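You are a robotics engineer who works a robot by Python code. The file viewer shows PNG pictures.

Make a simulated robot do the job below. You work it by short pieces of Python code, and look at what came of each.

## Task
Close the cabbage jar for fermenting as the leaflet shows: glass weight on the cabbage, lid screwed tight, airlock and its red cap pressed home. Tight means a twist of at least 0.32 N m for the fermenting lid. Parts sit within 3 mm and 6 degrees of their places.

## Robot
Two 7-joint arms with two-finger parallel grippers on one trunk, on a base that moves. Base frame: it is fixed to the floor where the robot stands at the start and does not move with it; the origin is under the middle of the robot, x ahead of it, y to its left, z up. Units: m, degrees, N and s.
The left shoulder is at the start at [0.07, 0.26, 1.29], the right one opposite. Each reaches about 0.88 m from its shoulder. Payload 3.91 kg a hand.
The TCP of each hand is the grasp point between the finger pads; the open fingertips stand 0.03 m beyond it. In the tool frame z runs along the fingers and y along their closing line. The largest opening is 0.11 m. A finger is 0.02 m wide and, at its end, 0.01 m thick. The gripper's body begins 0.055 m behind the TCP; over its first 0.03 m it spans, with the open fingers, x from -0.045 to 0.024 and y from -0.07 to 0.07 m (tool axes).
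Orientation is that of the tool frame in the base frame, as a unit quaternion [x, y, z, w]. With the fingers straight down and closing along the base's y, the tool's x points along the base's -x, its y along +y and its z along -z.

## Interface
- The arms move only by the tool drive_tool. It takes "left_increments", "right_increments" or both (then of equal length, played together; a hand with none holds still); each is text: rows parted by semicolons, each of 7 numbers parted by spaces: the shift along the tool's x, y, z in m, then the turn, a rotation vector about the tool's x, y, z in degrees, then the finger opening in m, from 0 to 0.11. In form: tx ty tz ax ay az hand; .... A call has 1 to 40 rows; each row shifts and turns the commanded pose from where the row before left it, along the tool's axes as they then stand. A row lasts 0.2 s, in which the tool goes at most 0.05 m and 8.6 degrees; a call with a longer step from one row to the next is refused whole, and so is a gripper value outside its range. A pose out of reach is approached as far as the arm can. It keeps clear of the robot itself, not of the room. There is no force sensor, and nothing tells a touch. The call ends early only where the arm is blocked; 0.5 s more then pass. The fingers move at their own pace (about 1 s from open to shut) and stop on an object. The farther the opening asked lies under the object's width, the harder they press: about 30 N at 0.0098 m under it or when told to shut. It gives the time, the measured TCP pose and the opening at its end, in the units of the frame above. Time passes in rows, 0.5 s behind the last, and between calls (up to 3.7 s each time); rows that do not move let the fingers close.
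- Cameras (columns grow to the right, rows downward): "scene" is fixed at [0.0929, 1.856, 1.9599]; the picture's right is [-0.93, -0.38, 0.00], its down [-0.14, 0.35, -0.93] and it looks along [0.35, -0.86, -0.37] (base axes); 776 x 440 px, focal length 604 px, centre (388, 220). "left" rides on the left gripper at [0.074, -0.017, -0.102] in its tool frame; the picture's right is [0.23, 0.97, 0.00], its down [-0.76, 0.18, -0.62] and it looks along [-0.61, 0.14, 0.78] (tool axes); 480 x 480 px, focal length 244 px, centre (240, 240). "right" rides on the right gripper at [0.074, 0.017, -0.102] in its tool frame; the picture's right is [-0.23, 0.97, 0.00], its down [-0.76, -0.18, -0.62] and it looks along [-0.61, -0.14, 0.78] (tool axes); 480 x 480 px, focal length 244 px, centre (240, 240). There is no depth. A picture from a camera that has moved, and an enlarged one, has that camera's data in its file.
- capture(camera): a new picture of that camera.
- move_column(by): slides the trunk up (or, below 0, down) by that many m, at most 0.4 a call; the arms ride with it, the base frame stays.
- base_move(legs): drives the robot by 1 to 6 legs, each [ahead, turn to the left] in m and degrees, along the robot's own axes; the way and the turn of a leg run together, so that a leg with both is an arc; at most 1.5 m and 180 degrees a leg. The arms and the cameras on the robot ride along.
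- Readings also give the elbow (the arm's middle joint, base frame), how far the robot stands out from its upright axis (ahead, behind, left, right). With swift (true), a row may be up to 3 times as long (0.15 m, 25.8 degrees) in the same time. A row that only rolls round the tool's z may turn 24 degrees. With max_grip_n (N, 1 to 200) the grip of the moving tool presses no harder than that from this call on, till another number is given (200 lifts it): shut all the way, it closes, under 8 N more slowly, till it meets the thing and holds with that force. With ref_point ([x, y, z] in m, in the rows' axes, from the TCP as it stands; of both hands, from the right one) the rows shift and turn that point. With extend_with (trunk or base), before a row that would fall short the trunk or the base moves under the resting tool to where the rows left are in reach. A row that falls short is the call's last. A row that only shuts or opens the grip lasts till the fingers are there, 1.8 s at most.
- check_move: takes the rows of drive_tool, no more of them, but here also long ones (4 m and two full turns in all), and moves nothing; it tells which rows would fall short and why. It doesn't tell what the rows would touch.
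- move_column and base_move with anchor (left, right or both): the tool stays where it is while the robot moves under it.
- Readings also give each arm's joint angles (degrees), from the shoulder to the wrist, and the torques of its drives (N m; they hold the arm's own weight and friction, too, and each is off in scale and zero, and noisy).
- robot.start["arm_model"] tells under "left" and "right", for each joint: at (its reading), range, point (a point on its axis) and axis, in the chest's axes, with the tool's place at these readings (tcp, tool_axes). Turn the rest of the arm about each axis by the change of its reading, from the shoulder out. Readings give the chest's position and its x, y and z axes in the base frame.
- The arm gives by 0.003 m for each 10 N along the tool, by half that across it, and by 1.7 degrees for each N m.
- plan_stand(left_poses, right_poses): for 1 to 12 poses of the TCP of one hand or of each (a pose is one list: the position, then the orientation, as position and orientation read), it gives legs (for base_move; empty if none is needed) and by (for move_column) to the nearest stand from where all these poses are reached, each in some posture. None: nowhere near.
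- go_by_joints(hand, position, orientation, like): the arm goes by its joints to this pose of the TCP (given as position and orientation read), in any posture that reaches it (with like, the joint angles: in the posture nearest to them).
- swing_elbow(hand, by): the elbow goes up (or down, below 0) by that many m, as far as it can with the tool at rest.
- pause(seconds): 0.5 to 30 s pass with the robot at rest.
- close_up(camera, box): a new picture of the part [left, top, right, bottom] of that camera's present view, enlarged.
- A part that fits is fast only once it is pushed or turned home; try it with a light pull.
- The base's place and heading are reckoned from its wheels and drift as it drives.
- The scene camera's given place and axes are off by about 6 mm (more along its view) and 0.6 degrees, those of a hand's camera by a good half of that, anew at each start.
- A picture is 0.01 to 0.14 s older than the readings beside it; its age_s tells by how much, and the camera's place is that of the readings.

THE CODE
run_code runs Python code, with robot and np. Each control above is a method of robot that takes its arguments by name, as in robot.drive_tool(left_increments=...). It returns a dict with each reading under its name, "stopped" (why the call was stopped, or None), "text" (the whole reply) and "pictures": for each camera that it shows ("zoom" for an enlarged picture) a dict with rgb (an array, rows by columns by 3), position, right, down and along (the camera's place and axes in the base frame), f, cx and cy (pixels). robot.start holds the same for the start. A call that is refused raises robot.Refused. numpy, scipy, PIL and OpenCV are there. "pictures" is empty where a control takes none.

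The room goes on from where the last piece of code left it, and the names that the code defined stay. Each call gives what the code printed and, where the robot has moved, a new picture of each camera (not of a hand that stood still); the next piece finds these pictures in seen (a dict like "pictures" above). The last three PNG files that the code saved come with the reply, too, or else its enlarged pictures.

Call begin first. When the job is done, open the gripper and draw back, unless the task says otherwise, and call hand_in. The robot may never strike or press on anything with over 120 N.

Request:
begin()

```text
The code runs in /workdir/runs/start0.
clock: 0.0
left_position: [0.5096, 0.1363, 1.3088]
left_orientation: [0.0, 1.0, 0.0, 0.0]
left_gripper_width: 0.1102
left_joint angles: [139.9, 12.1, -118.8, 90.6, -74.5, 48.3, 162.5]
left_joint torques: [19.05, 1.49, 6.0, -7.04, -0.07, 0.07, -0.1]
left_elbow: [0.3231, 0.311, 1.5674]
right_position: [0.3977, -0.2262, 1.3196]
right_orientation: [0.001, 1.0, 0.0, -0.001]
right_gripper_width: 0.1098
right_joint angles: [144.2, 33.1, -104.3, 118.6, -83.6, 47.2, 172.5]
right_joint torques: [13.8, -3.92, 5.14, -4.52, -0.06, 0.23, -0.02]
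right_elbow: [0.2705, -0.4415, 1.5576]
trunk travel left (down, up): [-0.8, 0.14]
robot x, y, heading: [0.0002, 0.001, 0.0]
stands out: [0.561, 0.284, 0.387, 0.513]
chest position: [0.0, -0.0001, 1.2887]
chest axes: [[1.0, 0.0, -0.0002], [0.0, 1.0, 0.0001], [0.0002, -0.0001, 1.0]]
at 0 s; pictures: scene, right, left
```

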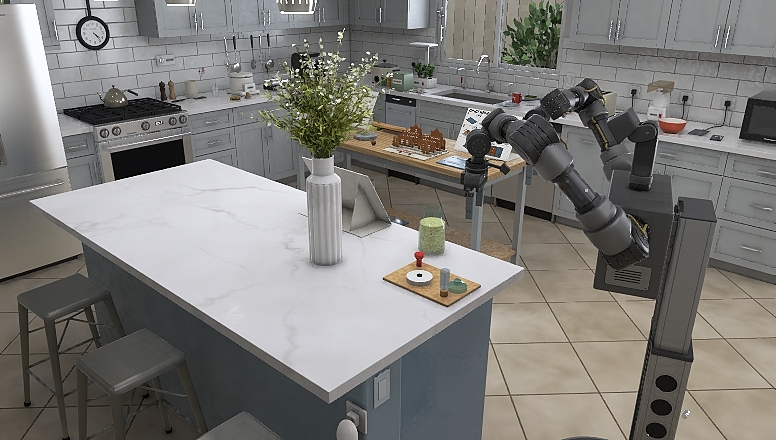

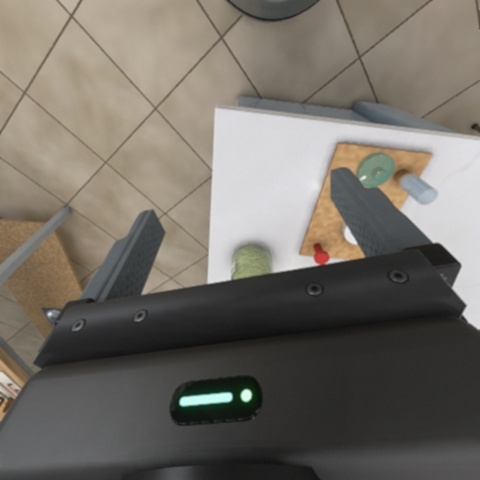

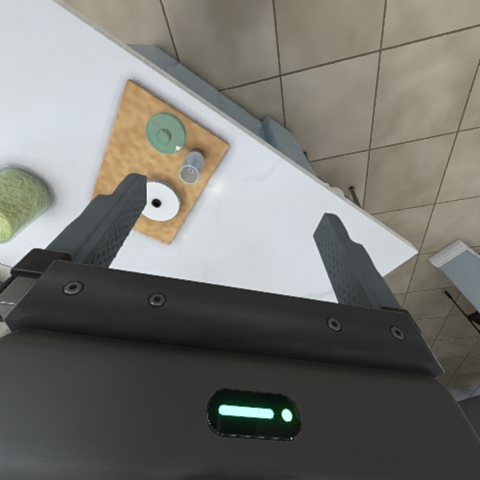

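```python
from PIL import Image
import json
print({k:v for k,v in robot.start.items() if k not in('pictures','text')})
for k,p in robot.start['pictures'].items():
    print(k,{a:b for a,b in p.items() if a!='rgb'})
r=robot.close_up(camera='scene',box=[370,195,500,315]); Image.fromarray(r['pictures']['zoom']['rgb']).save('a.png')
print(r['pictures']['zoom']['rgb'].shape,{a:b for a,b in r['pictures']['zoom'].items() if a!='rgb'})
r=robot.close_up(camera='scene',box=[290,130,460,280]); Image.fromarray(r['pictures']['zoom']['rgb']).save('b.png')
r=robot.close_up(camera='left',box=[80,70,260,250]); Image.fromarray(r['pictures']['zoom']['rgb']).save('c.png')
```

```text
{'stopped': None, 'clock': 0.0, 'left_position': [0.5096, 0.1363, 1.3088], 'left_orientation': [0.0, 1.0, 0.0, 0.0], 'left_gripper_width': 0.1102, 'left_joint angles': [139.9, 12.1, -118.8, 90.6, -74.5, 48.3, 162.5], 'left_joint torques': [19.05, 1.49, 6.0, -7.04, -0.07, 0.07, -0.1], 'left_elbow': [0.3231, 0.311, 1.5674], 'right_position': [0.3977, -0.2262, 1.3196], 'right_orientation': [0.001, 1.0, 0.0, -0.001], 'right_gripper_width': 0.1098, 'right_joint angles': [144.2, 33.1, -104.3, 118.6, -83.6, 47.2, 172.5], 'right_joint torques': [13.8, -3.92, 5.14, -4.52, -0.06, 0.23, -0.02], 'right_elbow': [0.2705, -0.4415, 1.5576], 'trunk travel left (down, up)': [-0.8, 0.14], 'robot x, y, heading': [0.0002, 0.001, 0.0], 'stands out': [0.561, 0.284, 0.387, 0.513], 'chest position': [0.0, -0.0001, 1.2887], 'chest axes': [[1.0, 0.0, -0.0002], [0.0, 1.0, 0.0001], [0.0002, -0.0001, 1.0]], 'arm_model': {'left': {'at': [139.95, 12.07, -118.78, 90.62, -74.54, 48.33, 162.53], 'range': [[-66.0, 170.0], [-23.0, 147.0], [-147.0, 147.0], [2.0, 144.0], [-84.0, 84.0], [-115.0, 115.0], [-172.0, 172.0]], 'point': [[0.0698, 0.1879, 0.0001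], [0.0698, 0.2602, 0.0001], [0.1412, 0.284, 0.085], [0.323, 0.3128, 0.2781], [0.454, 0.1196, 0.26], [0.5092, 0.137, 0.2085], [0.5091, 0.137, 0.1535]], 'axis': [[0.0, -1.0, 0.0001], [-0.7655, 0.0, 0.6434], [-0.6292, -0.2092, -0.7486], [0.6062, 0.4708, -0.641], [-0.6344, -0.1999, -0.7467], [-0.3007, 0.9537, 0.0002], [0.0004, -0.0001, 1.0]], 'slides': [False, False, False, False, False, False, False], 'tcp': [0.5091, 0.137, 0.0185], 'tool_axes': [[-1.0, -0.0005, 0.0004], [-0.0005, 1.0, 0.0001], [-0.0004, 0.0001, -1.0]]}, 'right': {'at': [144.22, 33.1, -104.26, 118.61, -83.65, 47.24, 172.46], 'range': [[-66.0, 170.0], [-23.0, 147.0], [-147.0, 147.0], [2.0, 144.0], [-84.0, 84.0], [-115.0, 115.0], [-172.0, 172.0]], 'point': [[0.0698, -0.1877, 0.0001], [0.0698, -0.2601, 0.0001], [0.1254, -0.3221, 0.0773], [0.2709, -0.4415, 0.2662], [0.3411, -0.2182, 0.2715], [0.3974, -0.2258, 0.2188], [0.3974, -0.2258, 0.1638]], 'axis': [[0.0, -1.0, 0.0001], [0.8114, 0.0, -0.5845], [0.4896, -0.5461, 0.6798], [-0.7078, 0.2064, 0.6756], [0.6737, -0.0906, 0.7335], [0.133, 0.9911, 0.0003], [-0.0011, 0.0005, -1.0]], 'slides': [False, False, False, False, False, False, False], 'tcp': [0.3972, -0.2257, 0.0288], 'tool_axes': [[-1.0, 0.0018, 0.0011], [0.0018, 1.0, 0.0005], [-0.0011, 0.0005, -1.0]]}}}
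scene {'position': array([0.0929, 1.856 , 1.9599]), 'right': array([-0.9262, -0.3771,  0.    ]), 'down': array([-0.1413,  0.3471, -0.9271]), 'along': array([ 0.3496, -0.8587, -0.3748]), 'f': 604.4, 'cx': 388.0, 'cy': 220.0, 'age_s': 0.029}
right {'position': array([ 0.3228, -0.2085,  1.4204]), 'right': array([2.286e-01, 9.735e-01, 8.000e-04]), 'down': array([ 0.7632, -0.1797,  0.6208]), 'along': array([ 0.6044, -0.1414, -0.784 ]), 'f': 244.5, 'cx': 240.0, 'cy': 240.0, 'age_s': 0.016}
left {'position': array([0.4352, 0.1185, 1.41  ]), 'right': array([-2.281e-01,  9.736e-01, -8.000e-04]), 'down': array([0.7625, 0.1792, 0.6218]), 'along': array([ 0.6054,  0.1412, -0.7832]), 'f': 244.5, 'cx': 240.0, 'cy': 240.0, 'age_s': 0.029}
(440, 776, 3) {'position': array([0.0929, 1.856 , 1.9599]), 'right': array([-0.9262, -0.3771,  0.    ]), 'down': array([-0.1413,  0.3471, -0.9271]), 'along': array([ 0.3496, -0.8587, -0.3748]), 'f': 2216.3, 'cx': 215.7, 'cy': 91.7, 'age_s': 0.029}
at 0 s; pictures: a.png, b.png, c.png
```

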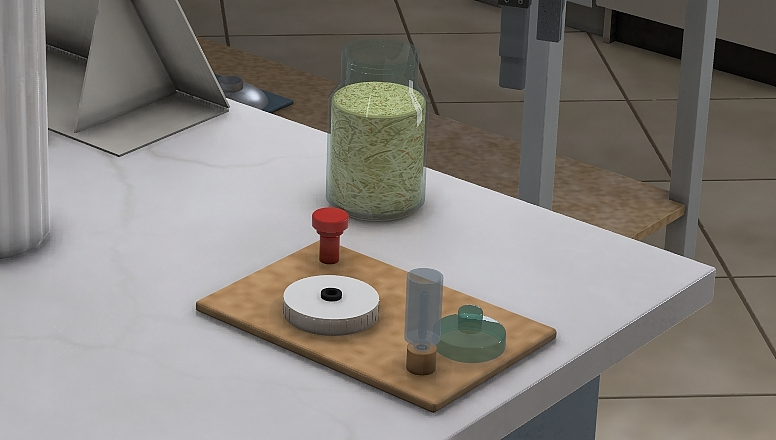

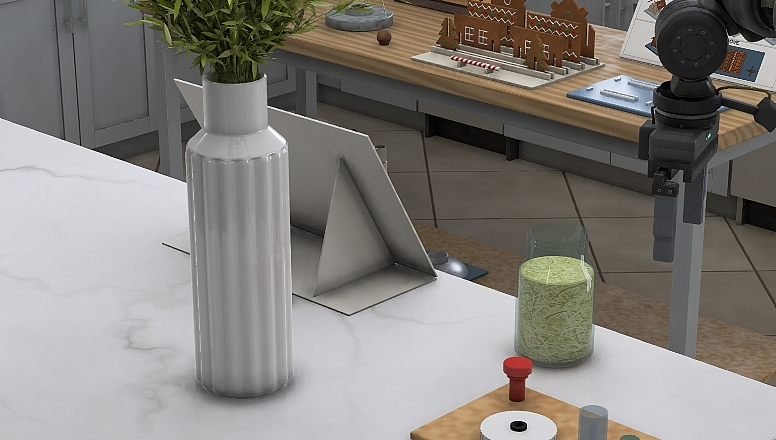

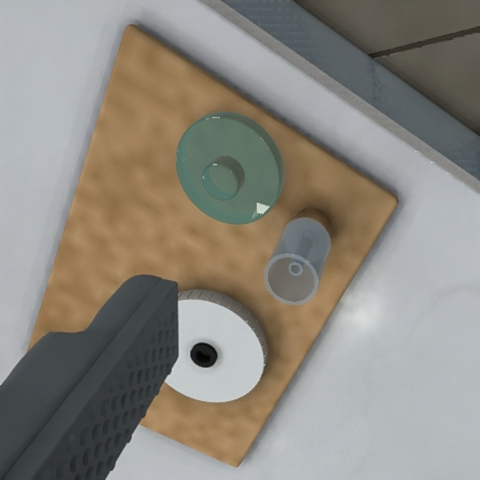

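```python
from scipy.spatial.transform import Rotation as Rot
import cv2
np.set_printoptions(precision=4,suppress=True,linewidth=150)
def ray(p,u,v):
    d=p['along']+p['right']*(u-p['cx'])/p['f']+p['down']*(v-p['cy'])/p['f']
    return np.array(p['position'],float),d/np.linalg.norm(d)
def proj(p,X):
    X=np.array(X,float)-p['position']
    z=X@p['along']
    return np.stack([p['cx']+p['f']*(X@p['right'])/z,p['cy']+p['f']*(X@p['down'])/z],-1)
def tri(*obs):
    A=np.zeros((3,3));b=np.zeros(3);rs=[]
    for p,u,v in obs:
        o,d=ray(p,u,v);M=np.eye(3)-np.outer(d,d);A+=M;b+=M@o;rs.append((o,M))
    X=np.linalg.solve(A,b)
    return X,[round(float(np.linalg.norm(M@(X-o))),4) for o,M in rs]
def onz(p,u,v,z):
    o,d=ray(p,u,v);return o+d*(z-o[2])/d[2]
P0=robot.start['pictures']
S,L,R=P0['scene'],P0['left'],P0['right']
print('corner',tri((S,523,268),(R,216,106)))
print('corner2',tri((S,330,391),(L,418,252)))
print('board c',tri((S,480.5,285),(R,337,143),(L,129,80)))
print('board c2',tri((S,447,305),(R,432,153),(L,229,145)))
print('lid',tri((S,419,273.5),(L,156,202.5)))
print('weight knob',tri((S,457.5,280),(L,163,137.5),(R,379,171)))
print('airlock top',tri((S,445,270),(L,190,174),(R,427,195)))
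print('red',tri((S,419,254),(R,321,258)))
for n,(u,v) in dict(jar=(432,251),vase=(326,260),leaf1=(391,225),leaf2=(361,237),leaf3=(298,213),far=(211,159),far2=(29,201)).items():
    print(n,onz(S,u,v,0.92))
```

```text
corner (array([ 0.3971, -0.2703,  0.9181]), [0.0012, 0.0012])
corner2 (array([0.7434, 0.6749, 0.9215]), [0.0008, 0.0008])
board c (array([ 0.5148, -0.0547,  0.926 ]), [0.0036, 0.0038, 0.0066])
board c2 (array([0.5803, 0.1304, 0.9285]), [0.0017, 0.0058, 0.0049])
lid (array([0.7248, 0.0058, 0.9621]), [0.0005, 0.0005])
weight knob (array([0.5793, 0.0142, 0.9656]), [0.0029, 0.0081, 0.0091])
airlock top (array([0.6093, 0.0737, 1.0276]), [0.0023, 0.0053, 0.0059])
red (array([ 0.7643, -0.1085,  0.9812]), [0.0024, 0.0024])
jar [ 0.7698 -0.282   0.92  ]
vase [ 1.1307 -0.0443  0.92  ]
leaf1 [ 1.0278 -0.476   0.92  ]
leaf2 [ 1.0968 -0.3025  0.92  ]
leaf3 [ 1.4901 -0.4479  0.92  ]
far [ 2.4413 -1.0404  0.92  ]
far2 [ 2.8131 -0.0863  0.92  ]
at 0 s; pictures: none, as the robot has not moved
```

```python
st=dict(robot.start)
def upd(r):
    for k,v in r.items():
        if k not in('pictures','text'): st[k]=v
    if r.get('stopped'): print('STOPPED:',r['stopped'])
    return r
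def pose(h):
    return np.array(st[h+'_position'],float),Rot.from_quat(st[h+'_orientation']).as_matrix()
def rows_between(p0,R0,p1,R1,g,step=0.04,ang=7.5,n=None):
    rv=Rot.from_matrix(R0.T@R1).as_rotvec()
    if n is None: n=max(1,int(np.ceil(np.linalg.norm(p1-p0)/step)),int(np.ceil(np.degrees(np.linalg.norm(rv))/ang)))
    out=[]
    for i in range(n):
        Ri=R0@Rot.from_rotvec(rv*i/n).as_matrix()
        out.append(list(Ri.T@(p1-p0)/n)+list(np.degrees(rv)/n)+[g])
    return out
def txt(rows): return '; '.join(' '.join('%.6f'%x for x in r) for r in rows)
grip={'left':0.11,'right':0.11}
def plan(h,wps,**k):
    p,R_=pose(h);rows=[]
    for w in wps:
        p1=np.array(w[0],float);R1=R_ if w[1] is None else w[1]
        g=w[2] if len(w)>2 else grip[h]
        rows+=rows_between(p,R_,p1,R1,g,**k);p,R_=p1,R1
    return rows
def show(h):
    p,R_=pose(h)
    print(h,'t',st['clock'],'p',p,'x',R_[:,0],'z',R_[:,2],'w',st[h+'_gripper_width'],'\n   q',st[h+'_joint angles'],'tau',st[h+'_joint torques'],'elbow',st[h+'_elbow'])
def drive(h,rows,**k):
    r=None
    for i in range(0,len(rows),40):
        r=upd(robot.drive_tool(**{h+'_increments':txt(rows[i:i+40])},**k))
        grip[h]=rows[min(i+39,len(rows)-1)][6]
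        if r.get('stopped'): break
    show(h);return r
def go(h,wps,step=0.04,ang=7.5,**k): return drive(h,plan(h,wps,step=step,ang=ang),**k)
def chk(h,wps,**k):
    r=robot.check_move(**{h+'_increments':txt(plan(h,wps,**k)[:40])});print(r['text']);return r
def Rzx(z,x):
    z=np.array(z,float);z/=np.linalg.norm(z);x=np.array(x,float);x=x-z*(x@z);x/=np.linalg.norm(x)
    return np.stack([x,np.cross(z,x),z],1)
def Rdown(yaw,pitch=0):
    # fingers down; yaw about base z; pitch>0 tips the fingers forward (toward yaw direction)
    return Rot.from_euler('z',yaw,degrees=True).as_matrix()@Rot.from_euler('y',-pitch,degrees=True).as_matrix()@np.diag([-1.,1,-1])
def zoom(cam,box,name=None):
    p=robot.close_up(camera=cam,box=[int(b) for b in box])['pictures']['zoom']
    if name: Image.fromarray(p['rgb']).save(name)
    return p
def cap(cam):
    r=robot.capture(camera=cam);return r['pictures'][cam]
print('other table leg',onz(R,68,208,0), 'top corner',onz(S,505,172,0.9),onz(S,530,160,0.9),onz(S,335,140,0.9))
print('jar',tri((S,432,222),(R,250,268),(L,-5,212)))
print(Rdown(20,50))
chk('right',[([0.62,-0.75,1.28],Rdown(22,50))])
```

```text
other table leg [ 0.8867 -1.5254  0.    ] top corner [ 0.7317 -1.5199  0.9   ] [ 0.6402 -1.824   0.9   ] [ 1.9829 -1.8085  0.9   ]
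jar (array([ 0.7605, -0.2767,  1.0241]), [0.0269, 0.0343, 0.015])
[[-0.604  -0.342   0.7198]
 [-0.2198  0.9397  0.262 ]
 [-0.766   0.     -0.6428]]
right hand would fall short: row 15 (row 15: joint 3 at its end (1 is at the shoulder); short by 0.006 m and 1.0 degrees; the last pose is in reach with the trunk moved by 0.05 m; with extend_with the robot looks for a place from which the rows are in reach)
at 0 s; pictures: scene
```

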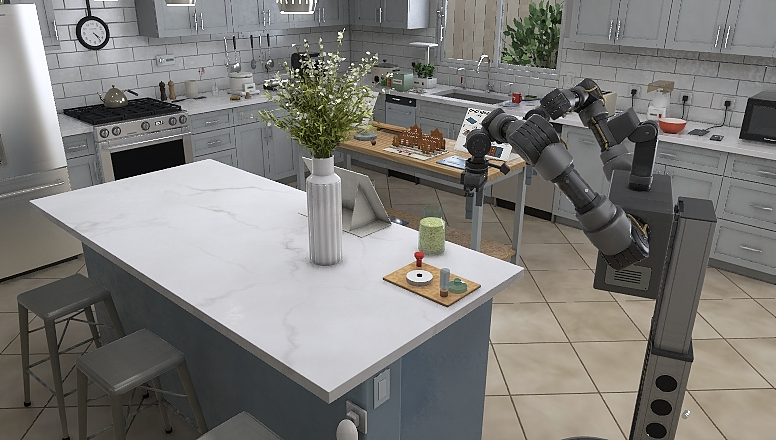

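```python
r=go('right',[([0.62,-0.72,1.22],Rdown(20,48))])
```

```text
right t 4.1 p [ 0.6198 -0.7215  1.2189] x [-0.6296 -0.2293 -0.7423] z [ 0.6972  0.2549 -0.67  ] w 0.1098 
   q [116.2, 58.5, -129.9, 29.6, -46.8, 53.6, 66.4] tau [16.87, -10.41, 4.28, -2.42, 1.09, 0.44, -0.03] elbow [0.2747, -0.5684, 1.367]
at 4 s; pictures: scene, right
```

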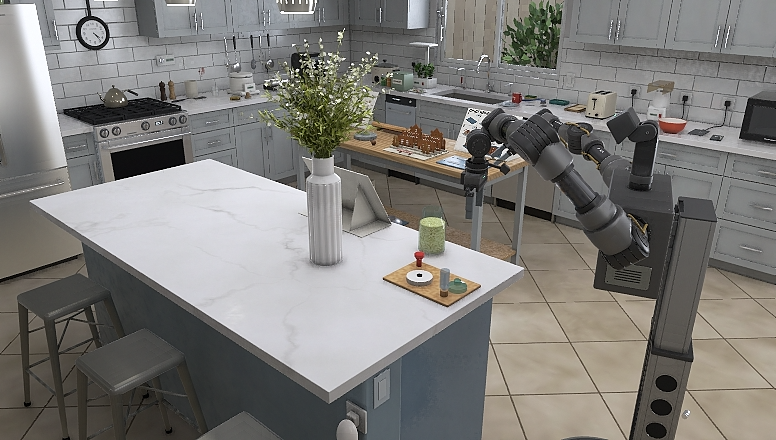

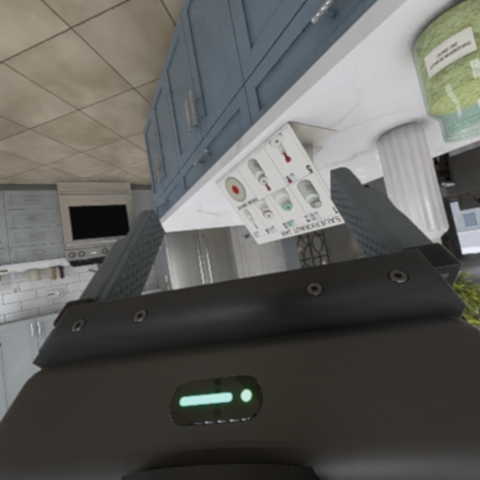

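```python
R1=seen['right']
z=zoom('right',[210,112,350,252]); Image.fromarray(z['rgb']).rotate(180).resize((960,960),Image.LANCZOS).save('a.png')
src=np.float32([[345,221],[258,244],[218,183],[290,122]])
srcz=(src-[210,112])*480/140
H=cv2.getPerspectiveTransform(np.float32(srcz),np.float32([[20,20],[1180,20],[1180,820],[20,820]]))
Image.fromarray(cv2.warpPerspective(z['rgb'],H,(1200,840),flags=cv2.INTER_CUBIC)).save('b.png')
z2=zoom('right',[380,0,480,140]); Image.fromarray(z2['rgb']).rotate(180).save('c.png')
```

```text
at 4 s; pictures: a.png, b.png, c.png
```

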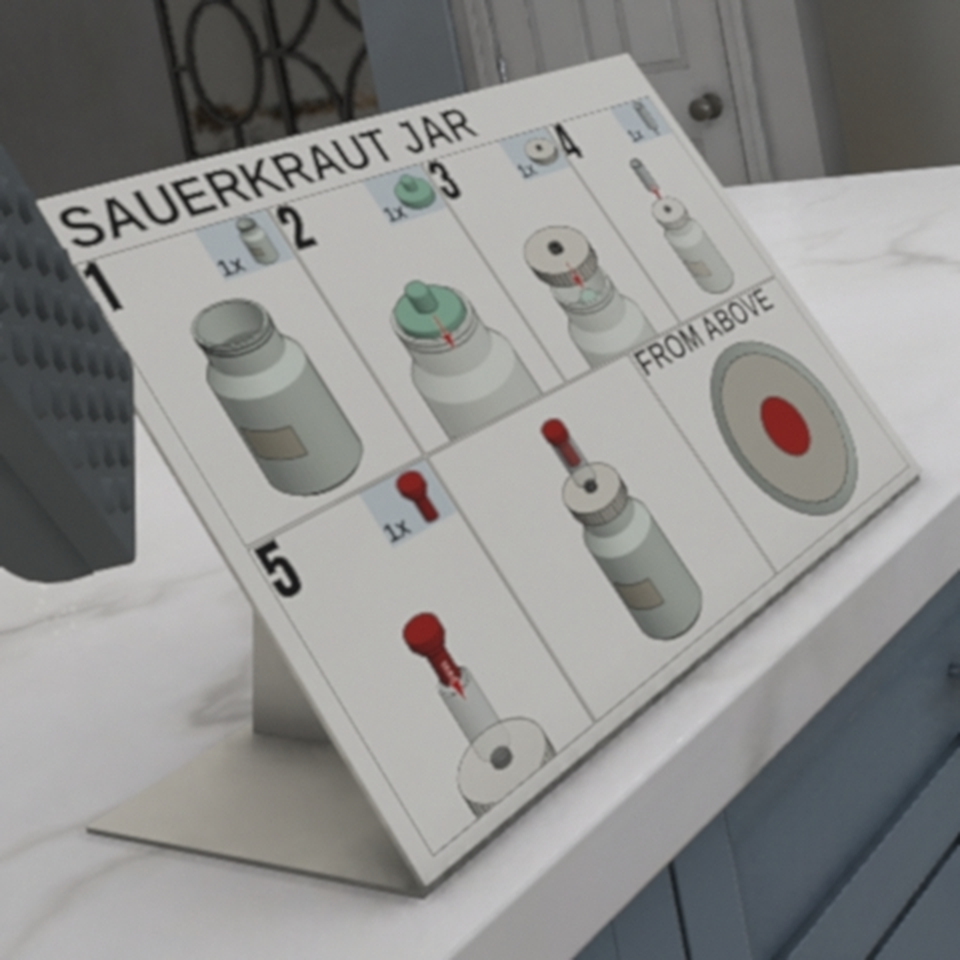

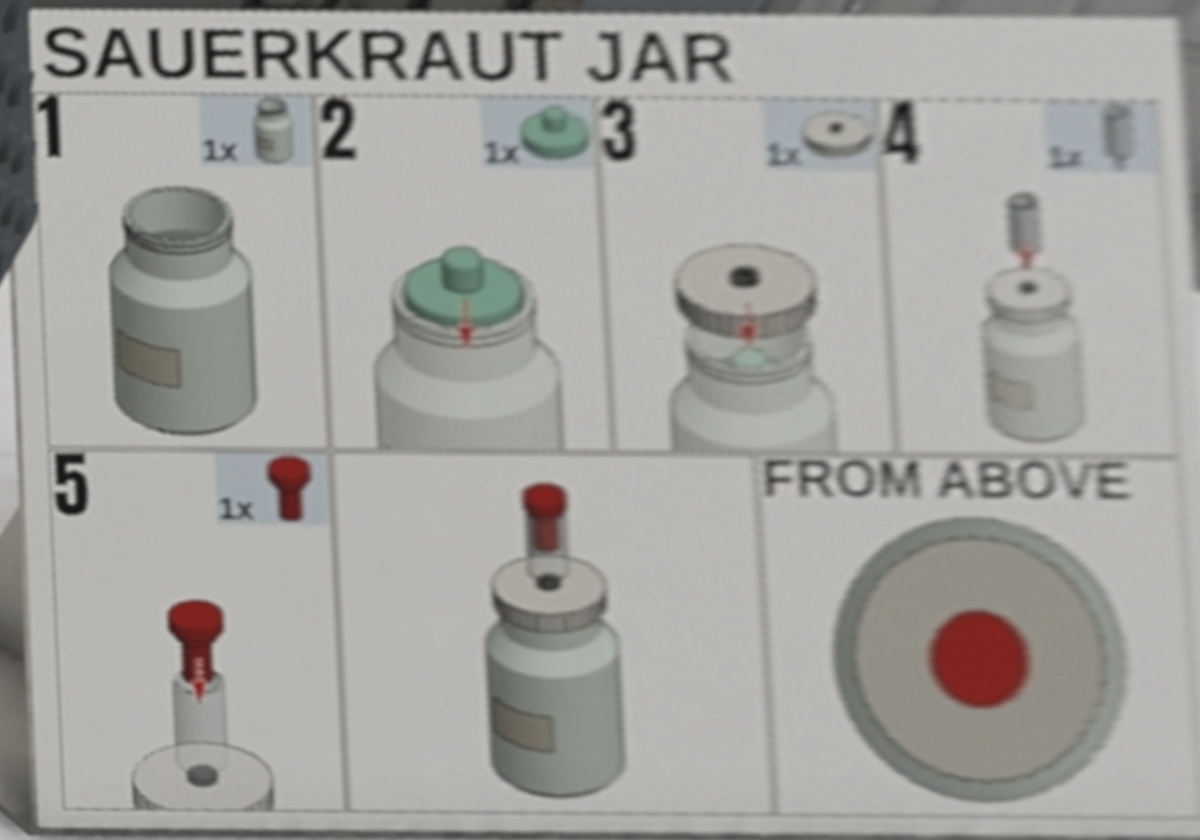

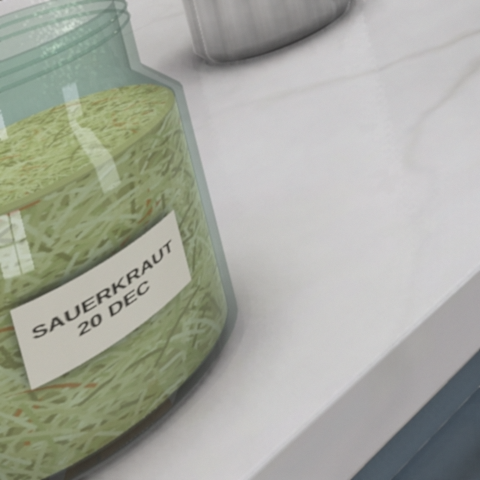

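```python
from scipy.optimize import least_squares
AM=robot.start['arm_model']
def fk(h,q,full=False):
    m=AM[h];T=np.eye(4);pts=[];axs=[]
    for i in range(7):
        a=np.array(m['axis'][i]);a/=np.linalg.norm(a);p=np.array(m['point'][i])
        pts.append(T[:3,:3]@p+T[:3,3]);axs.append(T[:3,:3]@a)
        Rr=Rot.from_rotvec(a*np.radians(q[i]-m['at'][i])).as_matrix()
        Ti=np.eye(4);Ti[:3,:3]=Rr;Ti[:3,3]=p-Rr@p;T=T@Ti
    P=T[:3,:3]@np.array(m['tcp'])+T[:3,3];Rt=T[:3,:3]@np.array(m['tool_axes']).T
    return (P,Rt,np.array(pts),np.array(axs)) if full else (P,Rt)
def chest(): return np.array(st['chest position']),np.array(st['chest axes']).T
c,C=chest();P,Rt=fk('right',st['right_joint angles']);print(c+C@P,pose('right')[0],(C@Rt)[:,2])
def ik(h,P,Rt,q0):
    rg=np.array(AM[h]['range']);mid=rg.mean(1);hw=(rg[:,1]-rg[:,0])/2
    def f(q):
        p,R_=fk(h,q)
        return np.r_[(p-P)*100,Rot.from_matrix(R_@Rt.T).as_rotvec()*20,0.05*((q-mid)/hw)**4]
    s=least_squares(f,np.clip(q0,rg[:,0]+1,rg[:,1]-1),bounds=(rg[:,0],rg[:,1]),max_nfev=60)
    return s.x,np.linalg.norm(s.fun[:6]),np.min(np.minimum(s.x-rg[:,0],rg[:,1]-s.x))
print('base edge',[onz(R,272,20,z) for z in(0.1,0.2,0.3)],[onz(R,230,2,z) for z in(0.1,0.2,0.3)],[onz(R,318,2,z) for z in(0.1,0.2,0.3)])
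print('cab corner',onz(R,238,97,0.0), onz(S,493,298,0.88))
T0=np.array([0.397,-0.27]);ea=np.array([0.939,-0.344]);eb=np.array([0.344,0.939])
items=dict(jar=[0.77,-0.28,1.07],jarhi=[0.77,-0.28,1.2],lid=[0.725,0.006,0.97],weight=[0.579,0.014,0.98],air=[0.609,0.074,1.02],red=[0.764,-0.108,1.0])
for (a,b,hd) in [(0.0,-0.34,35),(0.15,-0.34,50),(0.3,-0.34,65)]:
  for cz in (1.29,1.4):
    bp=T0+a*ea+b*eb;H=hd-20.1;Cz=Rot.from_euler('z',H,degrees=True).as_matrix();c=np.r_[bp,cz]
    print('stand',bp,H,cz)
    for n,X in items.items():
        q,e,m=ik('left',Cz.T@(np.array(X)-c),Cz.T@Rdown(H-90),np.array([120,30,-110,70,-60,60,60.]))
        print('  ',n,q.round(),round(e,2),round(m))
    for yaw in (H+35,H+60):
        Rj=Rzx([np.cos(np.radians(yaw)),np.sin(np.radians(yaw)),-0.2],[0,0,1])
        q,e,m=ik('right',Cz.T@(np.array([0.77,-0.28,0.98])-c),Cz.T@Rj,np.array([40,30,-30,70,0,0,0.]))
        print('   hold',yaw,q.round(),round(e,2),round(m),c+Cz@fk('right',q,True)[2][3])
```

```text
[ 0.619  -0.72    1.2175] [ 0.6198 -0.7215  1.2189] [ 0.6973  0.2538 -0.6704]
base edge [array([ 0.2713, -0.0632,  0.1   ]), array([ 0.2752, -0.0742,  0.2   ]), array([ 0.2791, -0.0852,  0.3   ])] [array([ 0.1822, -0.2145,  0.1   ]), array([ 0.1928, -0.214 ,  0.2   ]), array([ 0.2035, -0.2136,  0.3   ])] [array([0.2604, 0.1188, 0.1   ]), array([0.2651, 0.094 , 0.2   ]), array([0.2699, 0.0692, 0.3   ])]
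cab corner [ 0.5162 -0.2633  0.    ] [ 0.4652 -0.0647  0.88  ]
stand [ 0.28   -0.5893] 14.899999999999999 1.29
   jar [ 113.   18. -121.   95.  -64.   19.   75.] 0.0 20
   jarhi [ 129.   16. -125.   92.  -66.   36.   73.] 0.0 18
   lid [  98.   44. -120.   71.  -68.   13.   28.] 0.0 16
   weight [ 105.   67. -121.  102.  -72.    2.   34.] 0.0 12
   air [ 111.   62. -127.   85.  -73.   11.   22.] 0.0 11
   red [ 103.   34. -122.   81.  -67.   14.   47.] 0.0 17
   hold 49.9 [  55.   -1. -104.   86.   40.  -48. -129.] 0.0 22 [ 0.6993 -0.7118  1.0649]
   hold 74.9 [  57.    8.  -95.   86.   11.  -19. -120.] 0.0 31 [ 0.7245 -0.7637  1.0791]
stand [ 0.28   -0.5893] 14.899999999999999 1.4
   jar [  98.   18. -119.   90.  -64.    7.   72.] 0.0 20
   jarhi [ 115.   18. -122.   95.  -65.   22.   76.] 0.0 19
   lid [  80.   40. -110.   58.  -63.    7.   20.] 0.0 21
   weight [  78.   65. -106.   92.  -63.   -6.   27.] 0.0 21
   air [  87.   62. -112.   78.  -66.    4.   17.] 0.0 18
   red [  86.   33. -114.   71.  -64.    5.   40.] 0.0 20
   hold 49.9 [  42.   -4. -102.   65.   40.  -29. -129.] 0.0 19 [ 0.6376 -0.7019  1.1177]
   hold 74.9 [  47.    3.  -98.   66.   18.   -4. -124.] 0.0 26 [ 0.6785 -0.7392  1.1404]
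stand [ 0.4209 -0.6409] 29.9 1.29
   jar [ 115.   17. -118.  111.  -63.   15.   92.] 0.0 21
   jarhi [ 132.   17. -118.  109.  -63.   33.   89.] 0.0 21
   lid [  98.   40. -120.   76.  -67.   12.   36.] 0.0 17
   weight [ 104.   63. -121.  100.  -71.    3.   36.] 0.0 13
   air [ 109.   56. -126.   83.  -72.   13.   25.] 0.0 12
   red [ 104.   32. -121.   91.  -66.   11.   59.] 0.0 18
   hold 64.9 [  48.    3. -107.  100.   60.  -50. -152.] 0.0 20 [ 0.8432 -0.6845  1.0281]
   hold 89.9 [  52.   15.  -97.  102.   17.  -27. -129.] 0.0 38 [ 0.8984 -0.7436  1.058 ]
stand [ 0.4209 -0.6409] 29.9 1.4
   jar [  99.   17. -118.  106.  -63.    1.   87.] 0.0 21
   jarhi [ 117.   17. -118.  112.  -63.   17.   92.] 0.0 21
   lid [  81.   37. -111.   63.  -63.    5.   28.] 0.0 21
   weight [  80.   61. -108.   90.  -63.   -5.   29.] 0.0 21
   air [  88.   56. -113.   75.  -66.    5.   21.] 0.0 18
   red [  87.   31. -115.   82.  -64.    1.   51.] 0.0 20
   hold 64.9 [  37.    2. -106.   81.   53.  -34. -142.] 0.0 25 [ 0.796  -0.7052  1.0936]
   hold 89.9 [  44.   11. -102.   84.   24.  -12. -131.] 0.0 34 [ 0.8551 -0.74    1.1241]
stand [ 0.5617 -0.6925] 44.9 1.29
   jar [ 116.   19. -117.  122.  -62.   11.   99.] 0.0 22
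   jarhi [ 133.   20. -115.  119.  -63.   31.   97.] 0.0 21
   lid [  97.   35. -120.   71.  -67.   14.   37.] 0.0 17
   weight [ 102.   56. -121.   89.  -69.    7.   32.] 0.0 15
   air [ 105.   47. -126.   69.  -71.   18.   22.] 0.0 13
   red [ 104.   31. -121.   94.  -66.   10.   62.] 0.0 18
   hold 79.9 [  38.    1. -103.  104.   67.  -47. -169.] 0.0 3 [ 0.9368 -0.6489  0.9866]
   hold 104.9 [  48.   14.  -98.  108.   22.  -32. -136.] 0.0 36 [ 1.0339 -0.6772  1.0363]
stand [ 0.5617 -0.6925] 44.9 1.4
   jar [  99.   18. -119.  116.  -63.   -3.   95.] 0.0 21
   jarhi [ 118.   19. -117.  122.  -62.   14.  100.] 0.0 22
   lid [  81.   32. -112.   57.  -64.    7.   29.] 0.0 20
   weight [  81.   54. -109.   79.  -63.   -0.   25.] 0.0 21
   air [  87.   46. -115.   60.  -66.   11.   17.] 0.0 18
   red [  87.   30. -115.   84.  -64.    0.   55.] 0.0 20
   hold 79.9 [  32.    1. -107.   85.   59.  -33. -151.] 0.0 21 [ 0.9169 -0.6731  1.0754]
   hold 104.9 [  41.   11. -104.   89.   29.  -17. -136.] 0.0 34 [ 0.9975 -0.6863  1.1118]
at 4 s; pictures: none, as the robot has not moved
```

```python
r=go('right',[([0.42,-0.30,1.28],Rdown(0,15))])
r=upd(robot.base_move(legs=[[0,-82],[0.65,0],[0,97]]));print(r['text'])
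```

```text
right t 7.8 p [ 0.4222 -0.2967  1.2807] x [-0.9657  0.0022 -0.2598] z [ 0.2598  0.0017 -0.9657] w 0.1098 
   q [150.9, 44.1, -117.8, 129.9, -74.0, 28.0, 171.9] tau [12.3, -7.4, 5.37, -4.8, -0.01, 0.04, -0.06] elbow [0.2286, -0.505, 1.537]
clock: 19.0
left_position: [0.5637, -0.3979, 1.3085]
left_orientation: [-0.111, 0.994, 0.0, 0.001]
left_gripper_width: 0.1102
left_joint angles: [139.8, 12.2, -118.6, 90.8, -74.6, 48.1, 162.6]
left_joint torques: [19.06, 1.4, 5.85, -7.08, -0.04, 0.04, -0.16]
left_elbow: [0.3413, -0.2657, 1.5695]
right_position: [0.5744, -0.8413, 1.281]
right_orientation: [-0.108, 0.985, 0.015, 0.131]
right_gripper_width: 0.1098
right_joint angles: [150.8, 44.1, -117.7, 129.8, -74.2, 28.0, 171.9]
right_joint torques: [12.1, -7.44, 5.44, -4.32, 0.03, -0.03, -0.02]
right_elbow: [0.4249, -1.087, 1.5377]
trunk travel left (down, up): [-0.801, 0.139]
robot x, y, heading: [0.0992, -0.6462, 12.5]
stands out: [0.56, 0.284, 0.387, 0.582]
chest position: [0.0974, -0.6441, 1.2897]
chest axes: [[0.9759, 0.2181, -0.0001], [-0.2181, 0.9759, 0.0005], [0.0002, -0.0005, 1.0]]
at 19 s; pictures: scene, right, left
```

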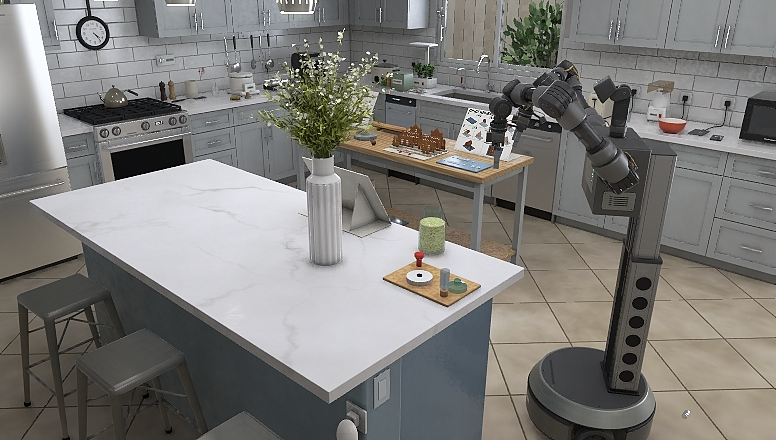

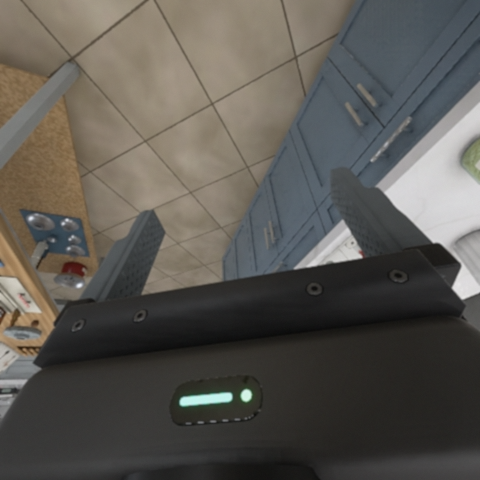

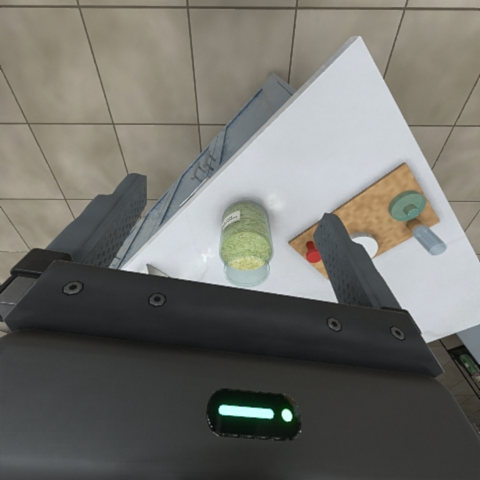

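```python
L=seen['left']
print('corner',onz(L,359,36,0.92),'edge',onz(L,120,266,0.92),'cab',onz(L,273,72,0.0),'weight',onz(L,407,206,0.945))
r=upd(robot.base_move(legs=[[0.2,3]]));print(r['text'])
```

```text
corner [ 0.4063 -0.2715  0.92  ] edge [ 1.0761 -0.5238  0.92  ] cab [ 0.5162 -0.2459  0.    ] weight [0.5849 0.0172 0.945 ]
clock: 21.2
left_position: [0.7379, -0.3257, 1.3085]
left_orientation: [-0.137, 0.991, 0.0, 0.0]
left_gripper_width: 0.1102
left_joint angles: [139.8, 12.2, -118.6, 90.8, -74.7, 48.2, 162.6]
left_joint torques: [19.54, 1.11, 6.46, -7.22, 0.03, -0.01, -0.09]
left_elbow: [0.5142, -0.2064, 1.5687]
right_position: [0.773, -0.7665, 1.2811]
right_orientation: [-0.135, 0.982, 0.019, 0.13]
right_gripper_width: 0.1098
right_joint angles: [150.8, 44.1, -117.7, 129.8, -74.2, 28.0, 171.9]
right_joint torques: [12.13, -7.84, 5.43, -4.3, -0.03, -0.01, 0.03]
right_elbow: [0.6387, -1.0213, 1.5355]
trunk travel left (down, up): [-0.801, 0.139]
robot x, y, heading: [0.2842, -0.5938, 15.8]
stands out: [0.56, 0.284, 0.388, 0.581]
chest position: [0.285, -0.5961, 1.291]
chest axes: [[0.9629, 0.27, 0.0005], [-0.27, 0.9629, 0.0], [-0.0004, -0.0001, 1.0]]
at 21 s; pictures: scene, right, left
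```

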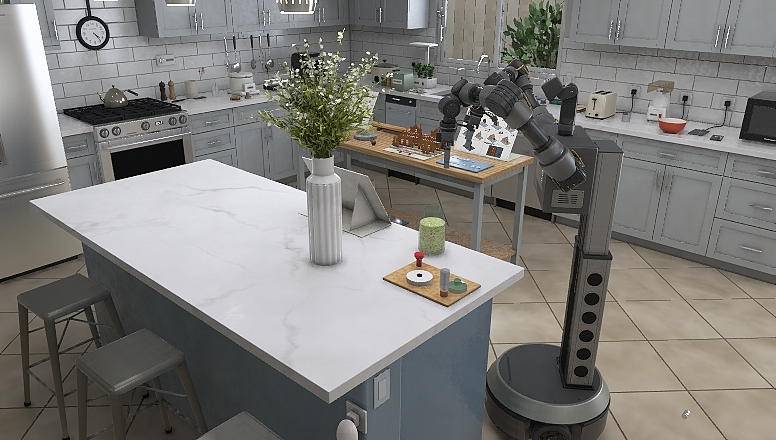

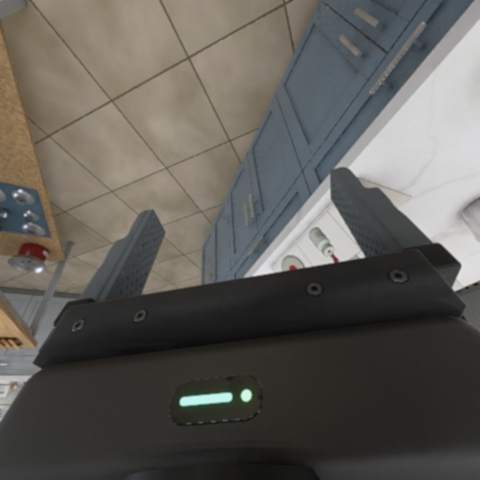

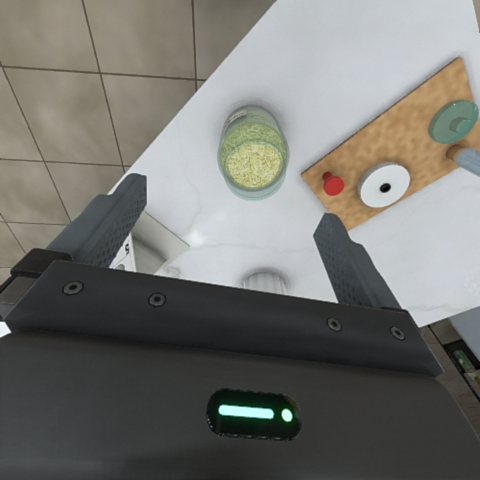

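```python
r=upd(robot.move_column(by=0.06))
views=[]
def zoom_at(cam,full,X,rad,name=None):
    uv=proj(full,X);d=(np.array(X)-full['position'])@full['along'];s=max(40,rad*full['f']/d)
    s=min(s,239);W,Hh=full['rgb'].shape[1],full['rgb'].shape[0]
    u=np.clip(uv[0],s,W-s);v=np.clip(uv[1],s,Hh-s)
    s=int(s);u=int(u);v=int(v)
    return zoom(cam,[u-s,v-s,u+s,v+s],name)
targets=dict(jar=([0.775,-0.28,1.04],0.085),lid=([0.73,0.006,0.95],0.06),weight=([0.585,0.017,0.95],0.05),air=([0.612,0.078,0.99],0.06),red=([0.768,-0.105,0.96],0.045))
def grab(h,names):
    f=cap(h);p,R_=pose(h);v=dict(h=h,p=p,R=R_,full=f,z={})
    for n in names:
        X,rad=targets[n];uv=proj(f,X)
        if (np.array(X)-f['position'])@f['along']>0.03 and 0<uv[0]<480 and 0<uv[1]<290: v['z'][n]=zoom_at(h,f,X,rad)
    views.append(v);return v
def sheet(ims,name,cols=3):
    ims=[i['rgb'] if isinstance(i,dict) else i for i in ims]
    h,w=ims[0].shape[:2];rows=-(-len(ims)//cols);o=np.zeros((rows*h,cols*w,3),np.uint8)
    for k,i in enumerate(ims): o[k//cols*h:k//cols*h+i.shape[0],k%cols*w:k%cols*w+i.shape[1]]=i[:h,:w]
    Image.fromarray(o).save(name)
def goyaw(h,P,y0,y1,pitch=0,**k):
    p,_=pose(h);n=max(1,int(np.ceil(abs(y1-y0)/90)));P=np.array(P,float)
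    return go(h,[(p+(P-p)*(i+1)/n,Rdown(y0+(y1-y0)*(i+1)/n,pitch)) for i in range(n)],**k)
y=15.8
for y1 in (0,-90,-180,-270):
    goyaw('left',[0.775,-0.28,1.2],y,y1);y=y1
    grab('left',targets)
sheet([v['full'] for v in views],'a.png',2);sheet([v['z']['jar'] for v in views],'b.png',2)
```

```text
left t 24.9 p [ 0.7749 -0.2789  1.2016] x [-1.    -0.006  0.004] z [-0.004 -0.002 -1.   ] w 0.1102 
   q [121.5, 17.2, -122.5, 93.9, -65.8, 28.6, 148.7] tau [22.21, 0.32, 7.07, -5.61, -0.04, 0.0, -0.12] elbow [0.5728, -0.1554, 1.5301]
left t 28.6 p [ 0.7748 -0.2796  1.1992] x [ 0.0085  1.     -0.0014] z [ 0.0042 -0.0014 -1.    ] w 0.1102 
   q [123.9, 15.8, -127.5, 95.2, -59.7, 29.8, 60.5] tau [22.9, 0.52, 7.26, -5.57, -0.09, 0.03, -0.09] elbow [0.568, -0.1621, 1.5456]
left t 31.6 p [ 0.7751 -0.2801  1.2007] x [ 1.     0.004 -0.002] z [-0.002 -0.    -1.   ] w 0.1102 
   q [123.8, 15.6, -127.2, 94.7, -60.6, 30.2, -29.3] tau [21.69, -0.5, 6.07, -6.13, 0.06, 0.11, -0.14] elbow [0.5696, -0.1639, 1.5381]
left t 34.6 p [ 0.7754 -0.2798  1.2001] x [-0.0057 -1.     -0.0014] z [ 0.0042  0.0014 -1.    ] w 0.1102 
   q [123.1, 16.3, -126.0, 95.0, -61.5, 29.1, -119.8] tau [22.28, -0.42, 6.89, -5.88, 0.06, 0.11, -0.17] elbow [0.5671, -0.16, 1.5395]
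at 35 s; pictures: scene, right, left, a.png, b.png
```

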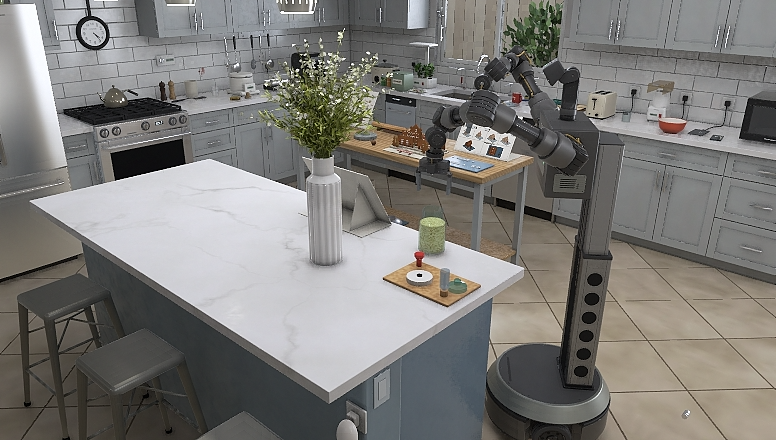

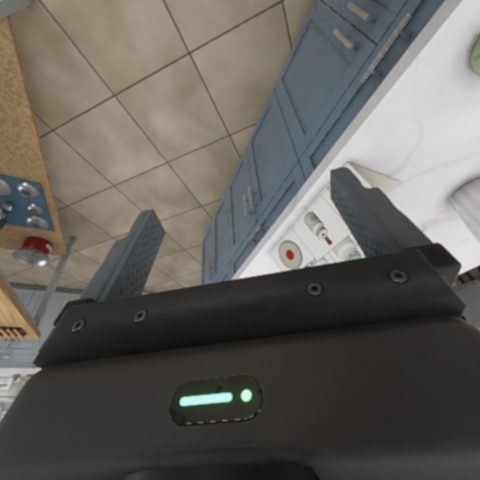

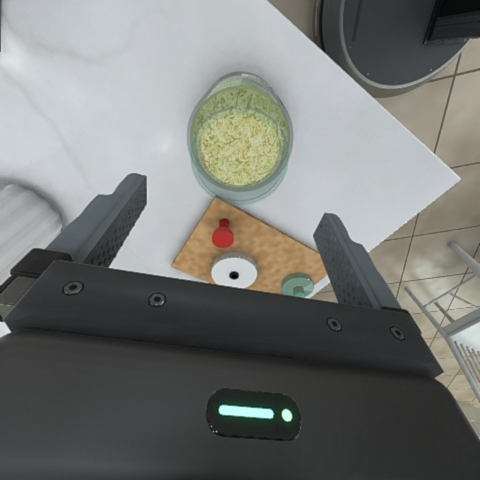

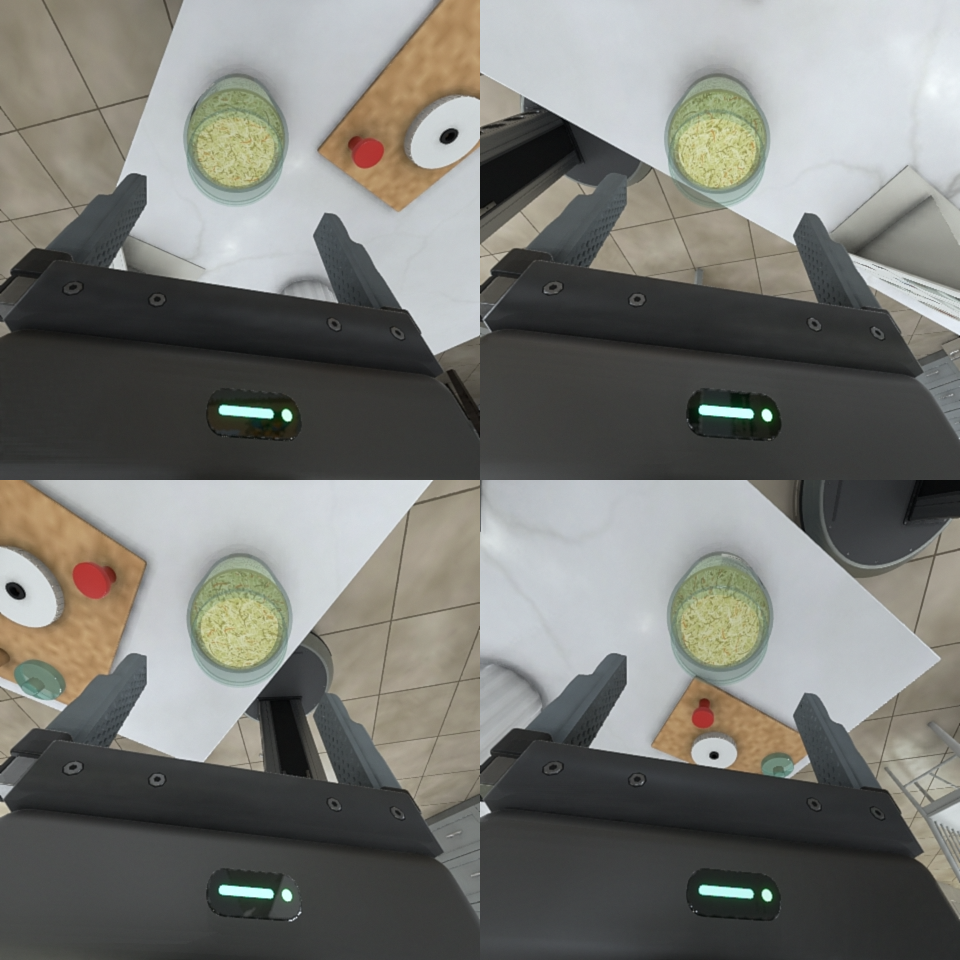

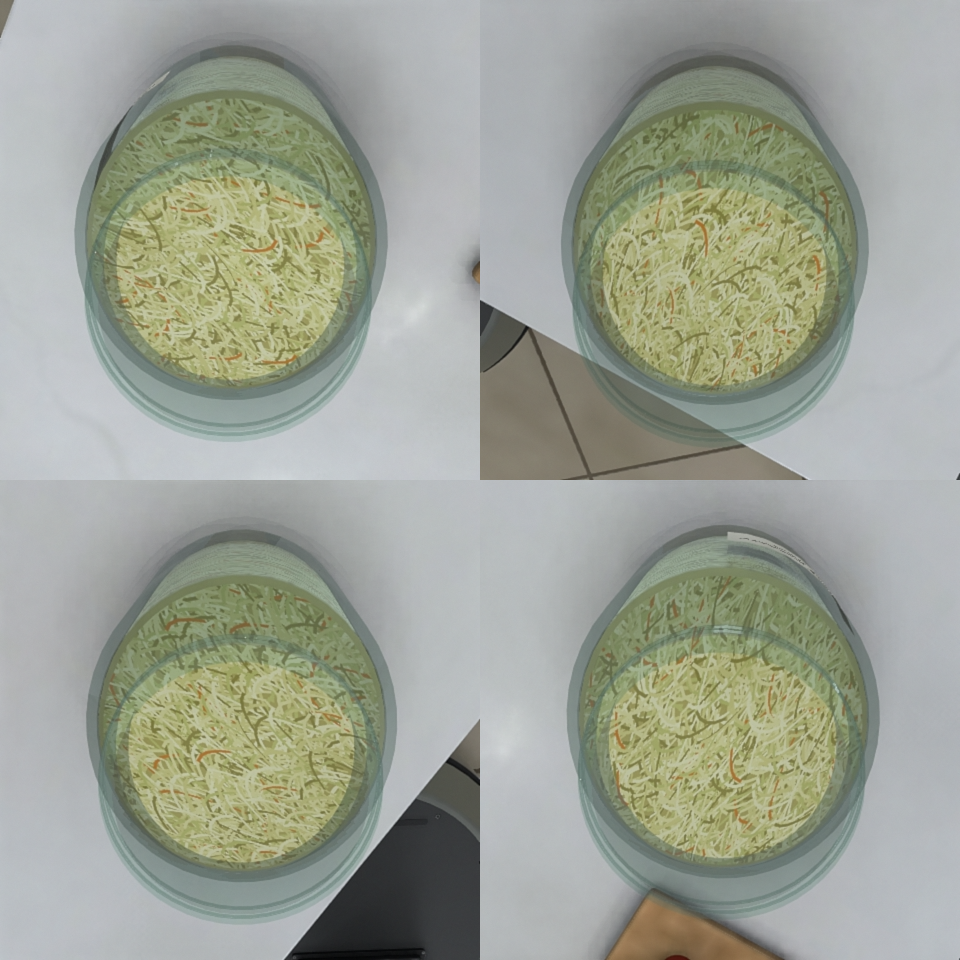

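```python
n0=len(views)
goyaw('left',[0.74,-0.1,1.19],-270,-200);grab('left',targets)
goyaw('left',[0.70,0.0,1.12],-200,-200);grab('left',targets)
goyaw('left',[0.68,0.0,1.12],-200,-110);grab('left',targets)
goyaw('left',[0.66,0.0,1.12],-110,-20);grab('left',targets)
goyaw('left',[0.60,0.02,1.12],-20,30);grab('left',targets)
goyaw('left',[0.60,0.03,1.12],30,-70);grab('left',targets)
sheet([v['full'] for v in views[n0:]],'a.png',3)
sheet([v['z']['lid'] for v in views[n0:] if 'lid' in v['z']],'b.png',3)
sheet([v['z']['weight'] for v in views[n0:] if 'weight' in v['z']],'c.png',3)
```

```text
left t 37.2 p [ 0.738  -0.0999  1.1896] x [ 0.9408 -0.3389  0.0027] z [ 0.0013 -0.0043 -1.    ] w 0.1102 
   q [121.0, 35.9, -127.4, 88.9, -72.4, 25.0, -76.7] tau [22.03, -4.36, 7.41, -4.58, 0.03, 0.01, -0.16] elbow [0.5025, -0.0552, 1.5001]
left t 38.6 p [ 0.6999 -0.0008  1.1201] x [ 0.9401 -0.3408 -0.0043] z [-0.0036  0.0027 -1.    ] w 0.1102 
   q [114.8, 45.6, -131.5, 82.6, -69.3, 19.6, -91.2] tau [21.32, -4.67, 7.64, -3.93, 0.01, -0.04, -0.06] elbow [0.4655, -0.0103, 1.449]
left t 41.3 p [0.6809 0.0008 1.1213] x [0.3438 0.939  0.0039] z [-0.0007  0.0044 -1.    ] w 0.1102 
   q [112.0, 50.6, -122.7, 85.8, -75.8, 14.6, -2.7] tau [20.42, -4.36, 7.66, -3.48, 0.02, -0.04, -0.16] elbow [0.4466, 0.0082, 1.433]
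left t 44.4 p [ 0.6586 -0.0003  1.1198] x [-0.9401  0.3408 -0.0027] z [ 0.0013 -0.0043 -1.    ] w 0.1102 
   q [112.9, 54.1, -122.7, 90.9, -75.9, 13.1, 89.0] tau [19.79, -5.47, 8.22, -3.84, 0.01, -0.03, -0.19] elbow [0.4237, 0.0183, 1.4332]
left t 46.2 p [0.5989 0.0201 1.1199] x [-0.8659 -0.5003 -0.0044] z [ 0.0033  0.003  -1.    ] w 0.1102 
   q [116.9, 63.6, -122.8, 98.9, -79.8, 10.0, 137.2] tau [15.75, -6.77, 8.28, -3.05, -0.05, 0.0, -0.19] elbow [0.3653, 0.0363, 1.4214]
left t 49.5 p [0.6022 0.0303 1.1204] x [-0.3344  0.9424 -0.0007] z [-0.0039 -0.0021 -1.    ] w 0.1102 
   q [121.0, 61.5, -131.7, 96.5, -74.9, 12.8, 35.3] tau [16.24, -8.07, 8.58, -3.59, 0.02, 0.09, -0.17] elbow [0.3703, 0.0289, 1.4394]
at 49 s; pictures: scene, left, a.png, b.png, c.png
```

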